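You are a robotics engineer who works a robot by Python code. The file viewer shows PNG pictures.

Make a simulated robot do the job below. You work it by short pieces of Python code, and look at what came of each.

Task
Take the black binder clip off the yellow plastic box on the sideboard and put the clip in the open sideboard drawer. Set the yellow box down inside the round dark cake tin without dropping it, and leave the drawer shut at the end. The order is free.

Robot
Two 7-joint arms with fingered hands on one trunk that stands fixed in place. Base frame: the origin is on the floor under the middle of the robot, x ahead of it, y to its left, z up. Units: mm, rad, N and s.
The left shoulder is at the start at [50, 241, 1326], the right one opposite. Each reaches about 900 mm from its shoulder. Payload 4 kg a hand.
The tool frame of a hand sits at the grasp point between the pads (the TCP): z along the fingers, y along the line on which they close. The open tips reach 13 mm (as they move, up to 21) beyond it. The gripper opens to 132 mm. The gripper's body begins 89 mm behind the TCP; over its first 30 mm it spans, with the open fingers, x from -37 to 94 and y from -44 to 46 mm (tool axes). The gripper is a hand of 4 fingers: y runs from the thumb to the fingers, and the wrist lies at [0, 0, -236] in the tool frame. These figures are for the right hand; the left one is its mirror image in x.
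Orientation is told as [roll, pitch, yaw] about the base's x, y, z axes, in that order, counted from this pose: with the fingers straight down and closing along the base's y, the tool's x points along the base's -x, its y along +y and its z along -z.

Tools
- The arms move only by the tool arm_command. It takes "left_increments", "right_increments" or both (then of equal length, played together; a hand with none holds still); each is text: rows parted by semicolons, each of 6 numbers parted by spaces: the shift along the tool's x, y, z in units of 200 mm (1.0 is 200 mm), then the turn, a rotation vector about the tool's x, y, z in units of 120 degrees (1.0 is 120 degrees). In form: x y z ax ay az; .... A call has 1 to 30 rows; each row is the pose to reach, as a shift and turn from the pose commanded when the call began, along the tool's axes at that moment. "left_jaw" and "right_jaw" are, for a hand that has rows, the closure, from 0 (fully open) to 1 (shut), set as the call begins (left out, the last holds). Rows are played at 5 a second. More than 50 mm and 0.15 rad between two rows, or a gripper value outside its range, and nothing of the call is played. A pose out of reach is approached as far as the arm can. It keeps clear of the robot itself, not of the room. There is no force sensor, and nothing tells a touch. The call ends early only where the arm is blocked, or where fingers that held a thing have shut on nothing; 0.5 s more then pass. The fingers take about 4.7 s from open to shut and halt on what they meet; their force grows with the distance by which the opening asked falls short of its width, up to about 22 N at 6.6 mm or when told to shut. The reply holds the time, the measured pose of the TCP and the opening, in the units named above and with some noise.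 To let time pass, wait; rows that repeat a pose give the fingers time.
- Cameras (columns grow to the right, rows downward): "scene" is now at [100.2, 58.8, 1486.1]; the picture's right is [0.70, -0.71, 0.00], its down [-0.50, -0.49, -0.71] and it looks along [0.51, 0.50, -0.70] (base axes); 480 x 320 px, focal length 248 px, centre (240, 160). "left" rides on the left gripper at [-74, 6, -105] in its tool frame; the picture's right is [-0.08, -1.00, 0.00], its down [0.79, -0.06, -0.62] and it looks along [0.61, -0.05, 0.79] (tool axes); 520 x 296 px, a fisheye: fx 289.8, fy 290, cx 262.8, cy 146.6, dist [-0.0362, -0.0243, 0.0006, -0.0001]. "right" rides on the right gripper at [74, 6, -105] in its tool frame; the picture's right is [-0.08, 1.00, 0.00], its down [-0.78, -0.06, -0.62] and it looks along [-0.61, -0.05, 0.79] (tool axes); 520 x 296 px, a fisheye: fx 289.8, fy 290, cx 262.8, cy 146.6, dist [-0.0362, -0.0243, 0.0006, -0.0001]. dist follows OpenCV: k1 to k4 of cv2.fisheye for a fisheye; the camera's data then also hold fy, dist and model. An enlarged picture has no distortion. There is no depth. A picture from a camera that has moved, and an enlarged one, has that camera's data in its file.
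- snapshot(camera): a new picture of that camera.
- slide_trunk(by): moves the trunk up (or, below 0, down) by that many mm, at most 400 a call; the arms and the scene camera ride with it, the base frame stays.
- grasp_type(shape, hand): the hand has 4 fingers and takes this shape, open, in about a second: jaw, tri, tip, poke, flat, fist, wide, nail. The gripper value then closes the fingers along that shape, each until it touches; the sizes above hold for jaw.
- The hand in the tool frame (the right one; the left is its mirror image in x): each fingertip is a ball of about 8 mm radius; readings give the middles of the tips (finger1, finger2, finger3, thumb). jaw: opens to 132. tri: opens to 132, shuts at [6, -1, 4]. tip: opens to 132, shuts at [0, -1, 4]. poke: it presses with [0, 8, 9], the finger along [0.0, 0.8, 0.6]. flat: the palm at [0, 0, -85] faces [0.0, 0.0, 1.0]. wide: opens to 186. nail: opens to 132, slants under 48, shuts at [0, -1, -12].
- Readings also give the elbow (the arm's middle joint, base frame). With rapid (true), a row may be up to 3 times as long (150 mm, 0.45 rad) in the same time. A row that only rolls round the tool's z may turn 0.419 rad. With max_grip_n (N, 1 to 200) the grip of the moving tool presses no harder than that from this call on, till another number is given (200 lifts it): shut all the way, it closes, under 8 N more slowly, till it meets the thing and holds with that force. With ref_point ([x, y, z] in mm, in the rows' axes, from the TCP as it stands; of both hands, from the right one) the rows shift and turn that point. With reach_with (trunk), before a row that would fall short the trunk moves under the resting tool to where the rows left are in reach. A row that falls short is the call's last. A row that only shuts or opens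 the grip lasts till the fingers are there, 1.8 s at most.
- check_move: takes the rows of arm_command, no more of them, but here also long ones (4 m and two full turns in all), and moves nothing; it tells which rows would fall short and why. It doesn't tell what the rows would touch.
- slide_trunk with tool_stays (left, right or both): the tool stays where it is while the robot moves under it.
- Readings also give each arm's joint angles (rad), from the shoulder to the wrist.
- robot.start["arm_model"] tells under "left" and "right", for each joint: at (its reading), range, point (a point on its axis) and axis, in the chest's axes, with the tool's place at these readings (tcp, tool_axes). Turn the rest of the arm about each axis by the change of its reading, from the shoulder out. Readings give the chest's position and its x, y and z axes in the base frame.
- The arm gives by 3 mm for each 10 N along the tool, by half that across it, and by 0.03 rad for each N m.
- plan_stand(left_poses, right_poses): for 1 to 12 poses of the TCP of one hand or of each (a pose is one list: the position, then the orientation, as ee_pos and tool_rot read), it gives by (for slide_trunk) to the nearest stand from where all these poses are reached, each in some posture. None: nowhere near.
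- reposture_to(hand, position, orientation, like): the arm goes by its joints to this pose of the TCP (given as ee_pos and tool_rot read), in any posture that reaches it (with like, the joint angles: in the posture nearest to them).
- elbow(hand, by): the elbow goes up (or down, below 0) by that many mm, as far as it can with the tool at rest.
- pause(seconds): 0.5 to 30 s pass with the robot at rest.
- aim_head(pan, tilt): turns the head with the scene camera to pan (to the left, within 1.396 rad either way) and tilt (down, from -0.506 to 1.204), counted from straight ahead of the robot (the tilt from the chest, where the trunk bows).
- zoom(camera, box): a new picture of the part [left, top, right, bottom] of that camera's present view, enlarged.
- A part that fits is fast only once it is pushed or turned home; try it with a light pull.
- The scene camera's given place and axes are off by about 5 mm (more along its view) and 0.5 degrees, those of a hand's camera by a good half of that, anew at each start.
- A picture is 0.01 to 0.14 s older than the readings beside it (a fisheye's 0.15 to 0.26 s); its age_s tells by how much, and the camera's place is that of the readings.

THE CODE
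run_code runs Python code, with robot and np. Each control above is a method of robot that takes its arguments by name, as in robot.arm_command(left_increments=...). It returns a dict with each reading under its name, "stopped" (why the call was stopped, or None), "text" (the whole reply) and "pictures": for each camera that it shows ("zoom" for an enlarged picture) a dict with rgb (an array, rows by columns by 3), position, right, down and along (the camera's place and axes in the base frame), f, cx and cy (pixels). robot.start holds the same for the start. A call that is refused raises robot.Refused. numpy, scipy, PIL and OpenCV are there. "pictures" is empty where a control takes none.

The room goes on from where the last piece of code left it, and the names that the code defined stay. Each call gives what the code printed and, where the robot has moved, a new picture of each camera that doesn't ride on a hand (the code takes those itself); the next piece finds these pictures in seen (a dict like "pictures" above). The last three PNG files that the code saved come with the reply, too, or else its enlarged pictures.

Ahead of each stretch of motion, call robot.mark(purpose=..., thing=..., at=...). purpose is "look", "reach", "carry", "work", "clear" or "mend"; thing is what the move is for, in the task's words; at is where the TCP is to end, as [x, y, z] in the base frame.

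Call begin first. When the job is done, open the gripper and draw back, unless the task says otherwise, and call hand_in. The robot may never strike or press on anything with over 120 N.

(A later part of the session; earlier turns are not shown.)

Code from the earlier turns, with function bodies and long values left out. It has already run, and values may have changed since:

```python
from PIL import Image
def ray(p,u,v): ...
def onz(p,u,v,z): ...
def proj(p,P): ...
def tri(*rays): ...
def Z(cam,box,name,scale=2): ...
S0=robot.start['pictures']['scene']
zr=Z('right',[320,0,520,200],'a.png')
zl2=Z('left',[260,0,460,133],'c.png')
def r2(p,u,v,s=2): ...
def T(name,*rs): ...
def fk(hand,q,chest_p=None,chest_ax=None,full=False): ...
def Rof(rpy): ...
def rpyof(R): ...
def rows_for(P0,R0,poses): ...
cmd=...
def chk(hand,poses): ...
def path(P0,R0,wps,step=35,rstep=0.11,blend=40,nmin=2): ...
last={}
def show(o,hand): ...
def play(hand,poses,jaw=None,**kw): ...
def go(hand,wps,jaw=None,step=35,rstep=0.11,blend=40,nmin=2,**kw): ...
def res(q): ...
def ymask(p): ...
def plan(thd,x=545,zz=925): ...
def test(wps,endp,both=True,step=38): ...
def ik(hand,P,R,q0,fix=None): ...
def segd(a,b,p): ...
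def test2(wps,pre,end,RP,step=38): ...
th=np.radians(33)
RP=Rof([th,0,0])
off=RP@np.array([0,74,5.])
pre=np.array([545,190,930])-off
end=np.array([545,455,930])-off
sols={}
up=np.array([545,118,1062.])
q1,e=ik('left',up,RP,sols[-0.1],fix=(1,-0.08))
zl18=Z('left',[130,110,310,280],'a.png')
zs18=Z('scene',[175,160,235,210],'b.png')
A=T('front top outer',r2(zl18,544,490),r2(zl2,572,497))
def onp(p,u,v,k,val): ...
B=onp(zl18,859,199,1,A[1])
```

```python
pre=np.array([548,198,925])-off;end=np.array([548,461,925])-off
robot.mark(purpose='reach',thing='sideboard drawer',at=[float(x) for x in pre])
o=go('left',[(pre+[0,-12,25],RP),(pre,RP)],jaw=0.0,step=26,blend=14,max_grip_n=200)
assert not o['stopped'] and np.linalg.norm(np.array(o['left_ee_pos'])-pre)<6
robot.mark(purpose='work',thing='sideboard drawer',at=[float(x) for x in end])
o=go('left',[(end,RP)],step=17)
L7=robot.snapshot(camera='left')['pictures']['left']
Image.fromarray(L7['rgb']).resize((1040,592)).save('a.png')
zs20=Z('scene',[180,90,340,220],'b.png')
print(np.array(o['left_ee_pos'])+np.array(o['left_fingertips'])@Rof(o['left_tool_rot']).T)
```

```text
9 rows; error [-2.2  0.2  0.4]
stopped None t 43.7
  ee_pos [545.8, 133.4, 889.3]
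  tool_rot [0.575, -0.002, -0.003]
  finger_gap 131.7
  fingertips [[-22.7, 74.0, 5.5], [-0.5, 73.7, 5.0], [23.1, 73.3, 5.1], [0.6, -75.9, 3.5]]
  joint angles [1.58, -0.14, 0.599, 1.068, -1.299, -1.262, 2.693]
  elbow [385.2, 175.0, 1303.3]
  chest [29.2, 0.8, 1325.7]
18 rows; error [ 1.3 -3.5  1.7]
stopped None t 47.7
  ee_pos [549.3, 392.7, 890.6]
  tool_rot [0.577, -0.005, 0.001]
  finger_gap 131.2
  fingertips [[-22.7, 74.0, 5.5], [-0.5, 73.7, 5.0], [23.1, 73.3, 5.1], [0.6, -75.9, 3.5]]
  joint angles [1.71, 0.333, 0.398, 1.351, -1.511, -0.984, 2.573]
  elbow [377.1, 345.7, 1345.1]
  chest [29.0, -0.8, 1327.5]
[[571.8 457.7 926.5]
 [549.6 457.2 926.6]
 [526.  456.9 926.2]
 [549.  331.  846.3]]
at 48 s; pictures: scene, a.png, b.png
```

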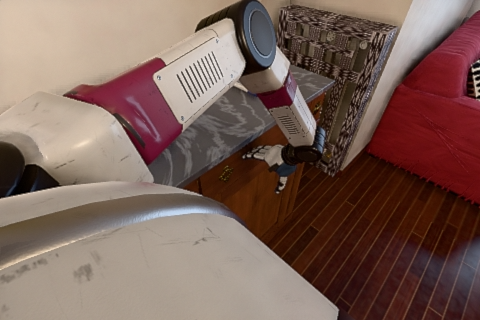

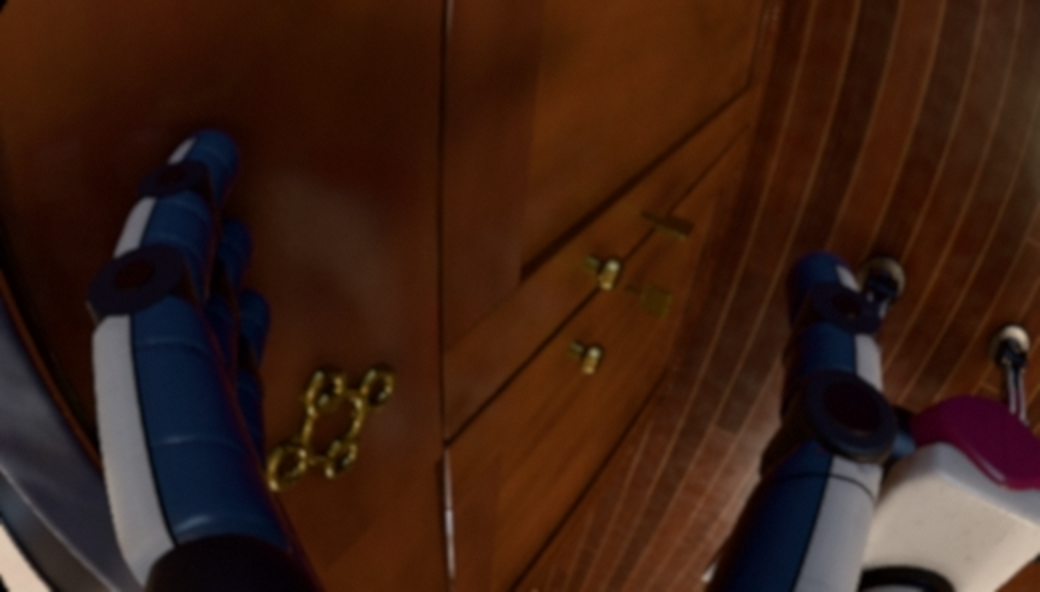

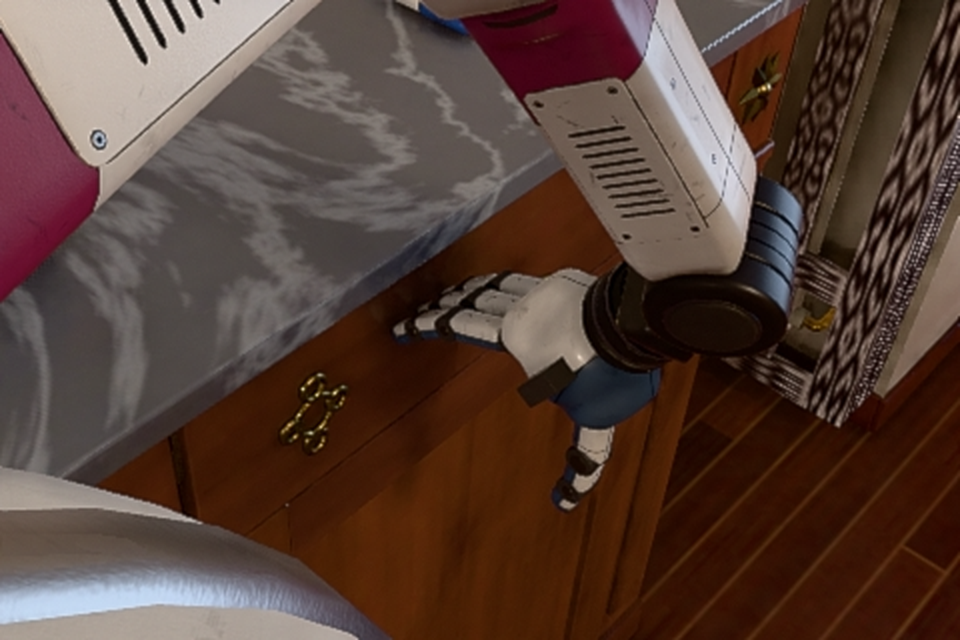

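```python
def ZG(cam,box,name,g=2.2):
    p=robot.zoom(camera=cam,box=box)['pictures']['zoom']
    im=Image.fromarray(np.clip(p['rgb'].astype(float)*g,0,255).astype(np.uint8)); im.resize((im.width*2,im.height*2),Image.LANCZOS).save(name)
    return p
zs21=ZG('scene',[175,160,235,210],'a.png')
zl21=ZG('left',[150,190,270,290],'b.png')
```

```text
at 48 s; pictures: a.png, b.png
```

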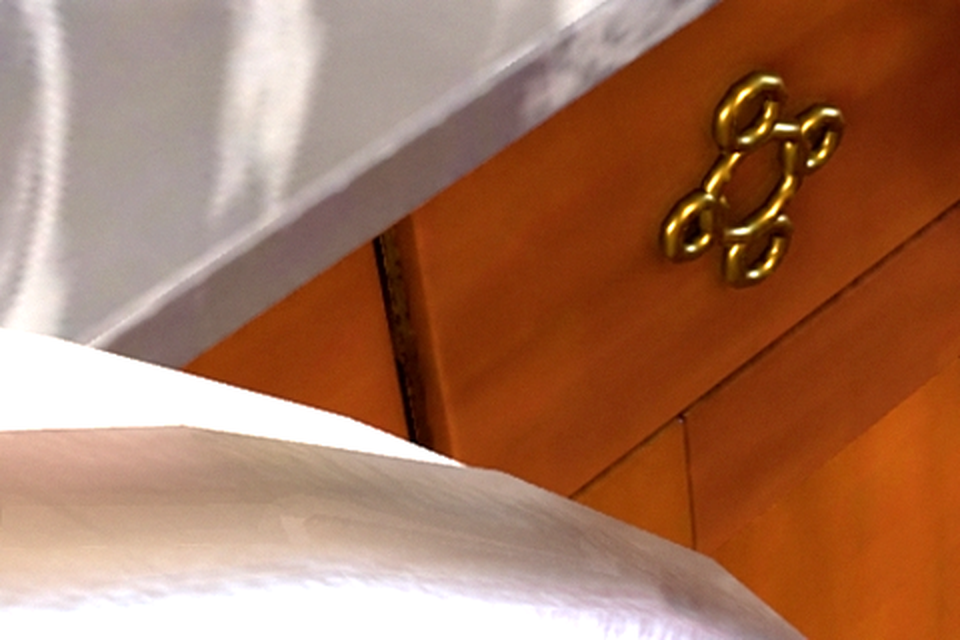

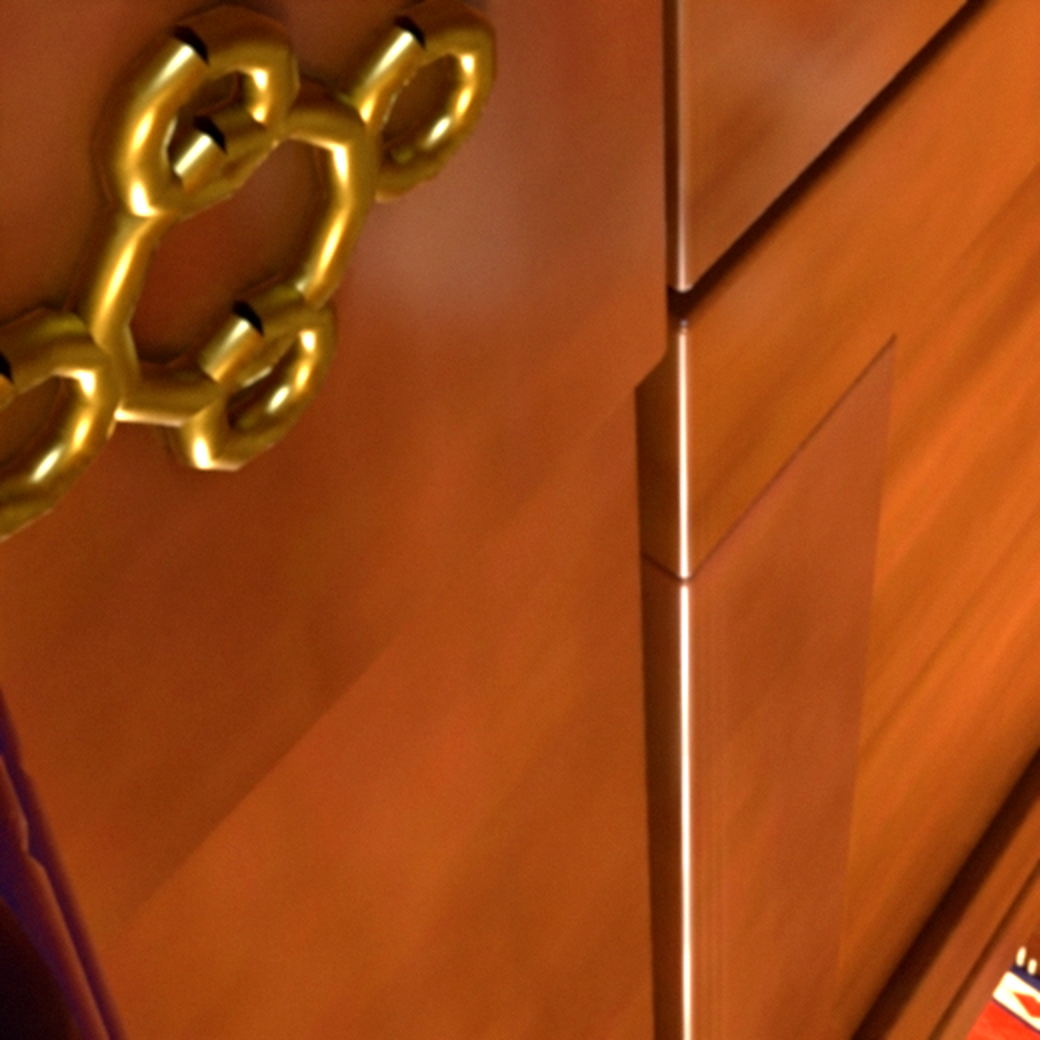

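```python
a=onp(zl21,667,350,2,829);b=onp(zl21,637,390,2,829);print(a,b)
gap=b[1]-a[1];print('step',gap)
assert 2<gap<12
tgt=cmd['left'][0]+[0,gap+2.5,0]
robot.mark(purpose='work',thing='sideboard drawer',at=[float(x) for x in tgt])
o=go('left',[(tgt,RP)],step=5)
zs22=ZG('scene',[175,160,235,210],'a.png')
zl22=ZG('left',[150,190,270,290],'b.png')
```

```text
[346.9 471.1 829. ] [331.3 477.4 829. ]
step 6.331471462656907
2 rows; error [-0.1 -4.1  0.7]
stopped None t 48.5
  ee_pos [547.9, 400.9, 889.6]
  tool_rot [0.585, -0.005, -0.001]
  finger_gap 131.6
  fingertips [[-22.7, 72.6, 4.9], [-0.5, 73.3, 6.7], [22.8, 72.8, 6.4], [0.6, -75.9, 3.5]]
  joint angles [1.712, 0.34, 0.387, 1.347, -1.513, -0.977, 2.566]
  elbow [377.1, 345.7, 1346.9]
  chest [29.4, -3.2, 1327.7]
at 49 s; pictures: scene, a.png, b.png
```

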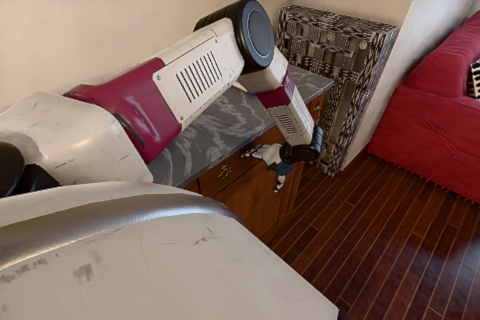

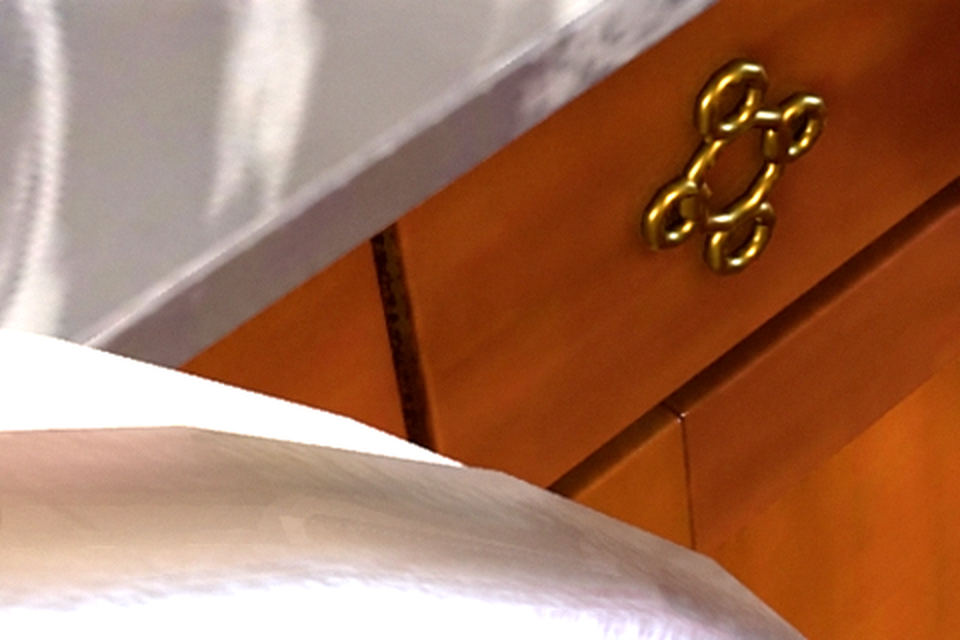

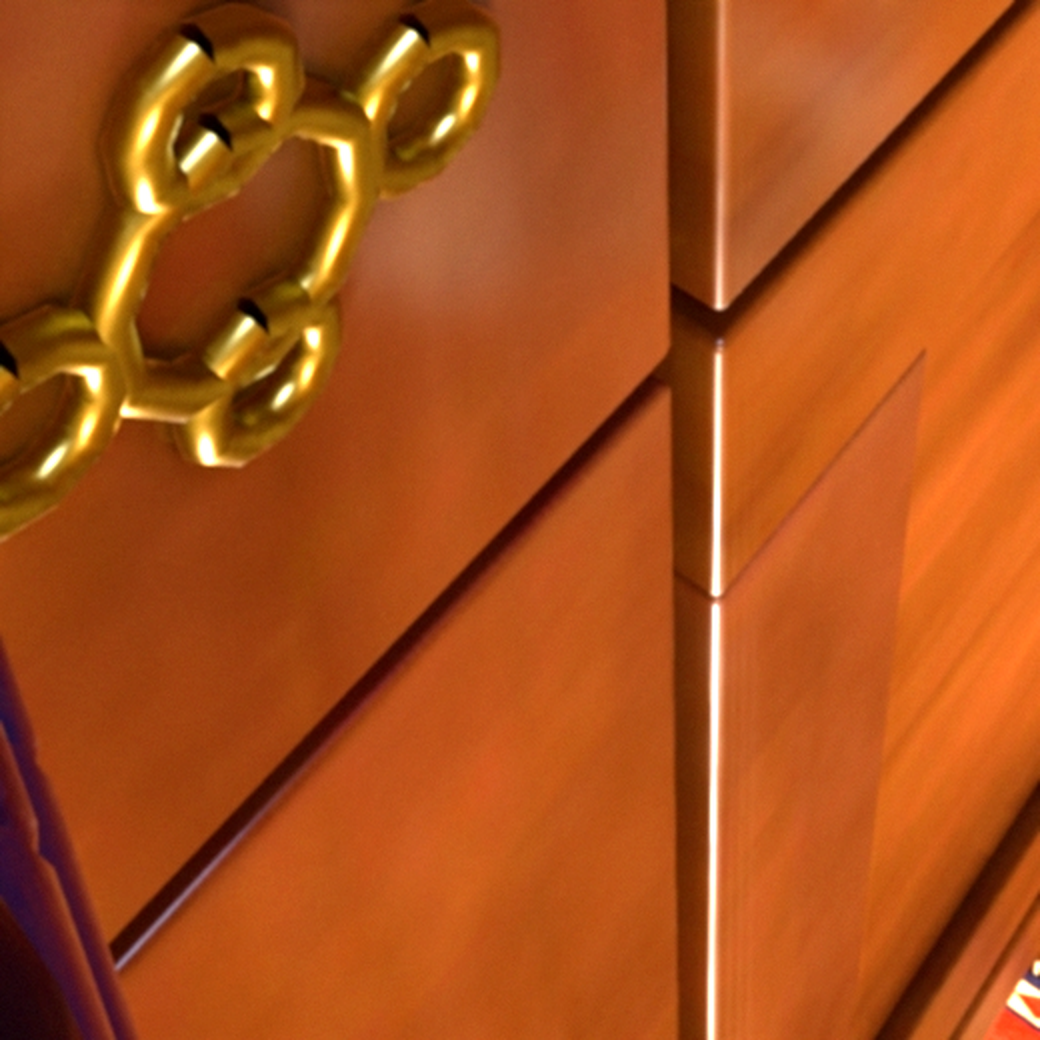

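```python
tgt=np.array([540,270,980.])
lp=path(*cmd['left'],[(cmd['left'][0]+[0,-50,8],RP),(tgt,RP)],step=30,blend=25)
o=chk('left',lp);assert 'every row is in reach' in o['text']
robot.mark(purpose='clear',thing='sideboard drawer',at=tgt.tolist())
o=play('left',lp)
zs23=ZG('scene',[175,160,235,210],'a.png')
L8=robot.snapshot(camera='left')['pictures']['left']
Image.fromarray(L8['rgb']).resize((1040,592)).save('b.png')
zs24=Z('scene',[60,30,360,230],'c.png')
```

```text
every row is in reach
left fingertips at the last pose, as now bent (base frame): [[563.0, 335.0, 1015.0], [540.0, 335.0, 1015.0], [517.0, 335.0, 1015.0], [540.0, 208.0, 936.0]]
8 rows; error [ 0.1  1.1 -0.8]
stopped None t 50.5
  ee_pos [540.1, 271.1, 979.2]
  tool_rot [0.575, -0.001, -0.005]
  finger_gap 131.5
  fingertips [[-23.2, 73.9, 5.0], [0.4, 74.0, 4.7], [23.0, 74.1, 4.7], [0.6, -75.9, 3.5]]
  joint angles [1.904, 0.185, 0.525, 1.524, -1.37, -1.171, 2.677]
  elbow [381.6, 287.4, 1412.5]
  chest [29.9, 0.2, 1326.6]
at 51 s; pictures: scene, a.png, b.png, c.png
```

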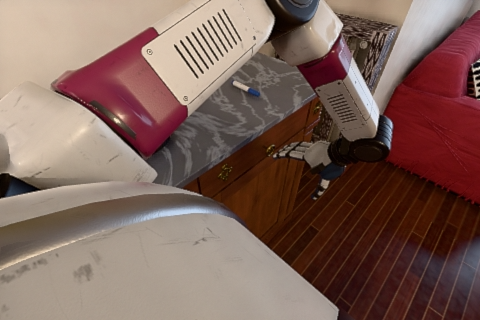

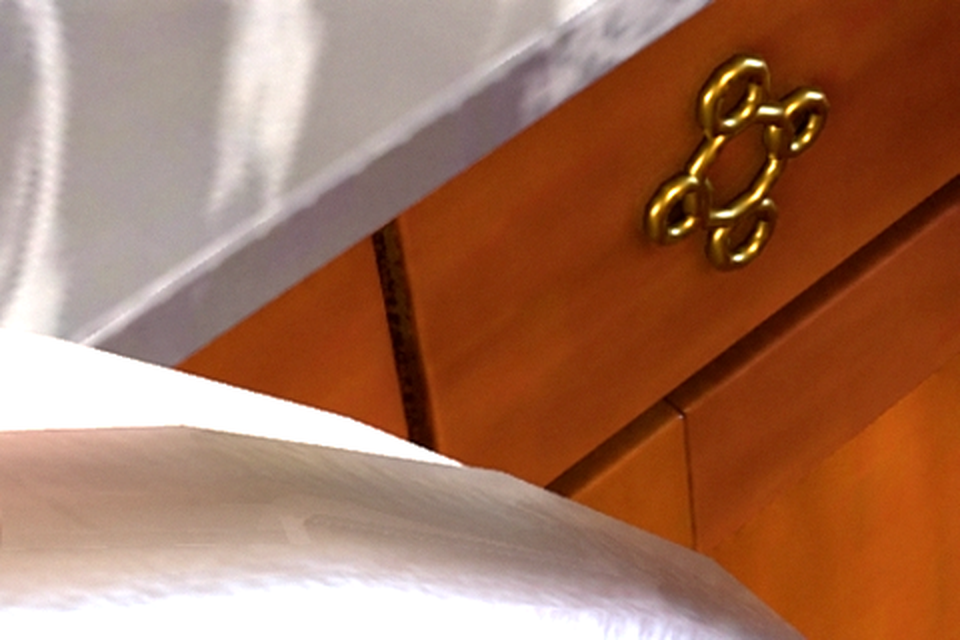

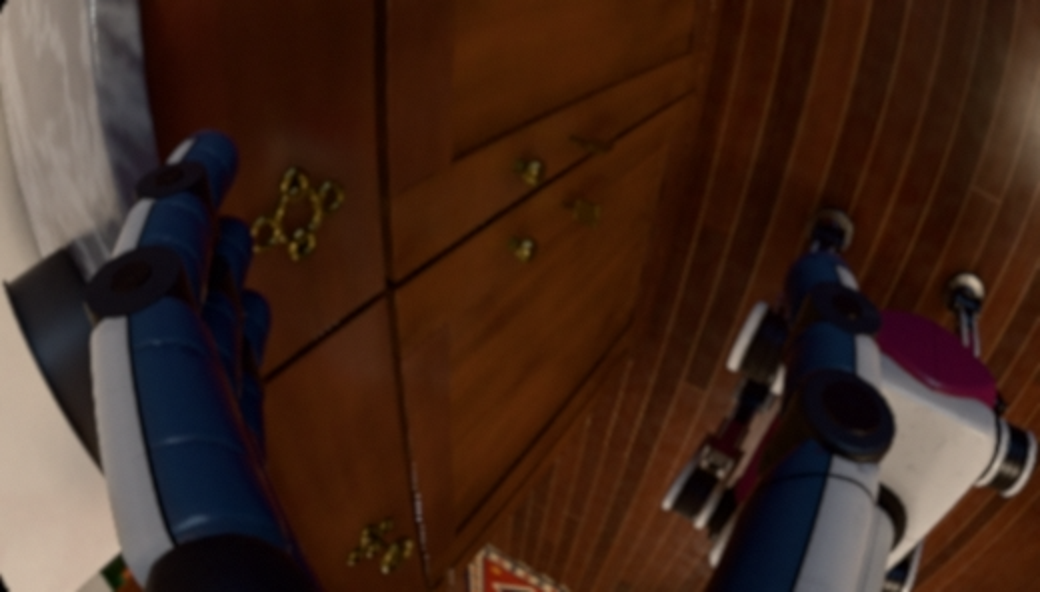

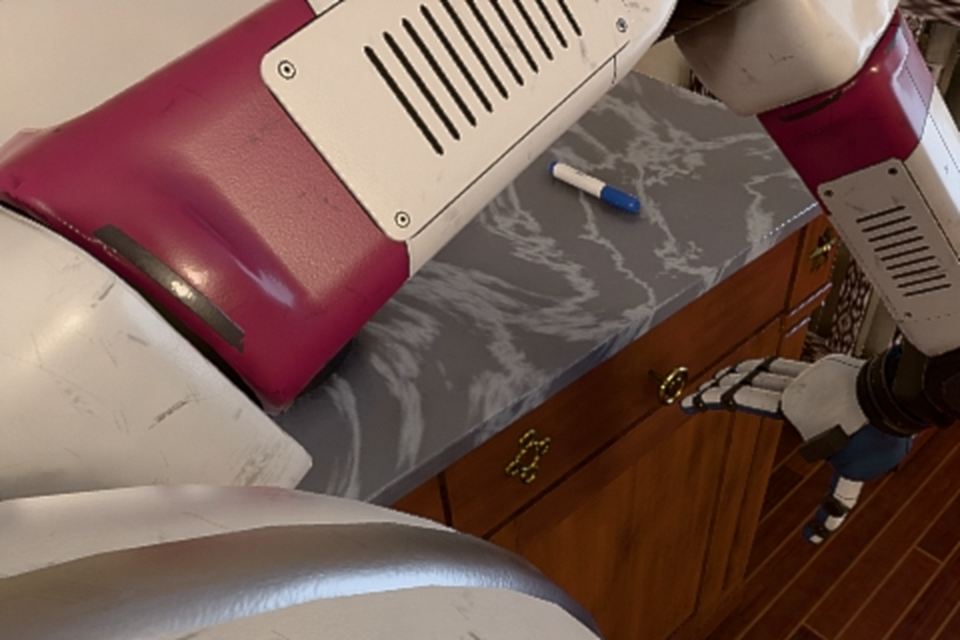

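Request:
hand_in()

```text
Handed in.
```

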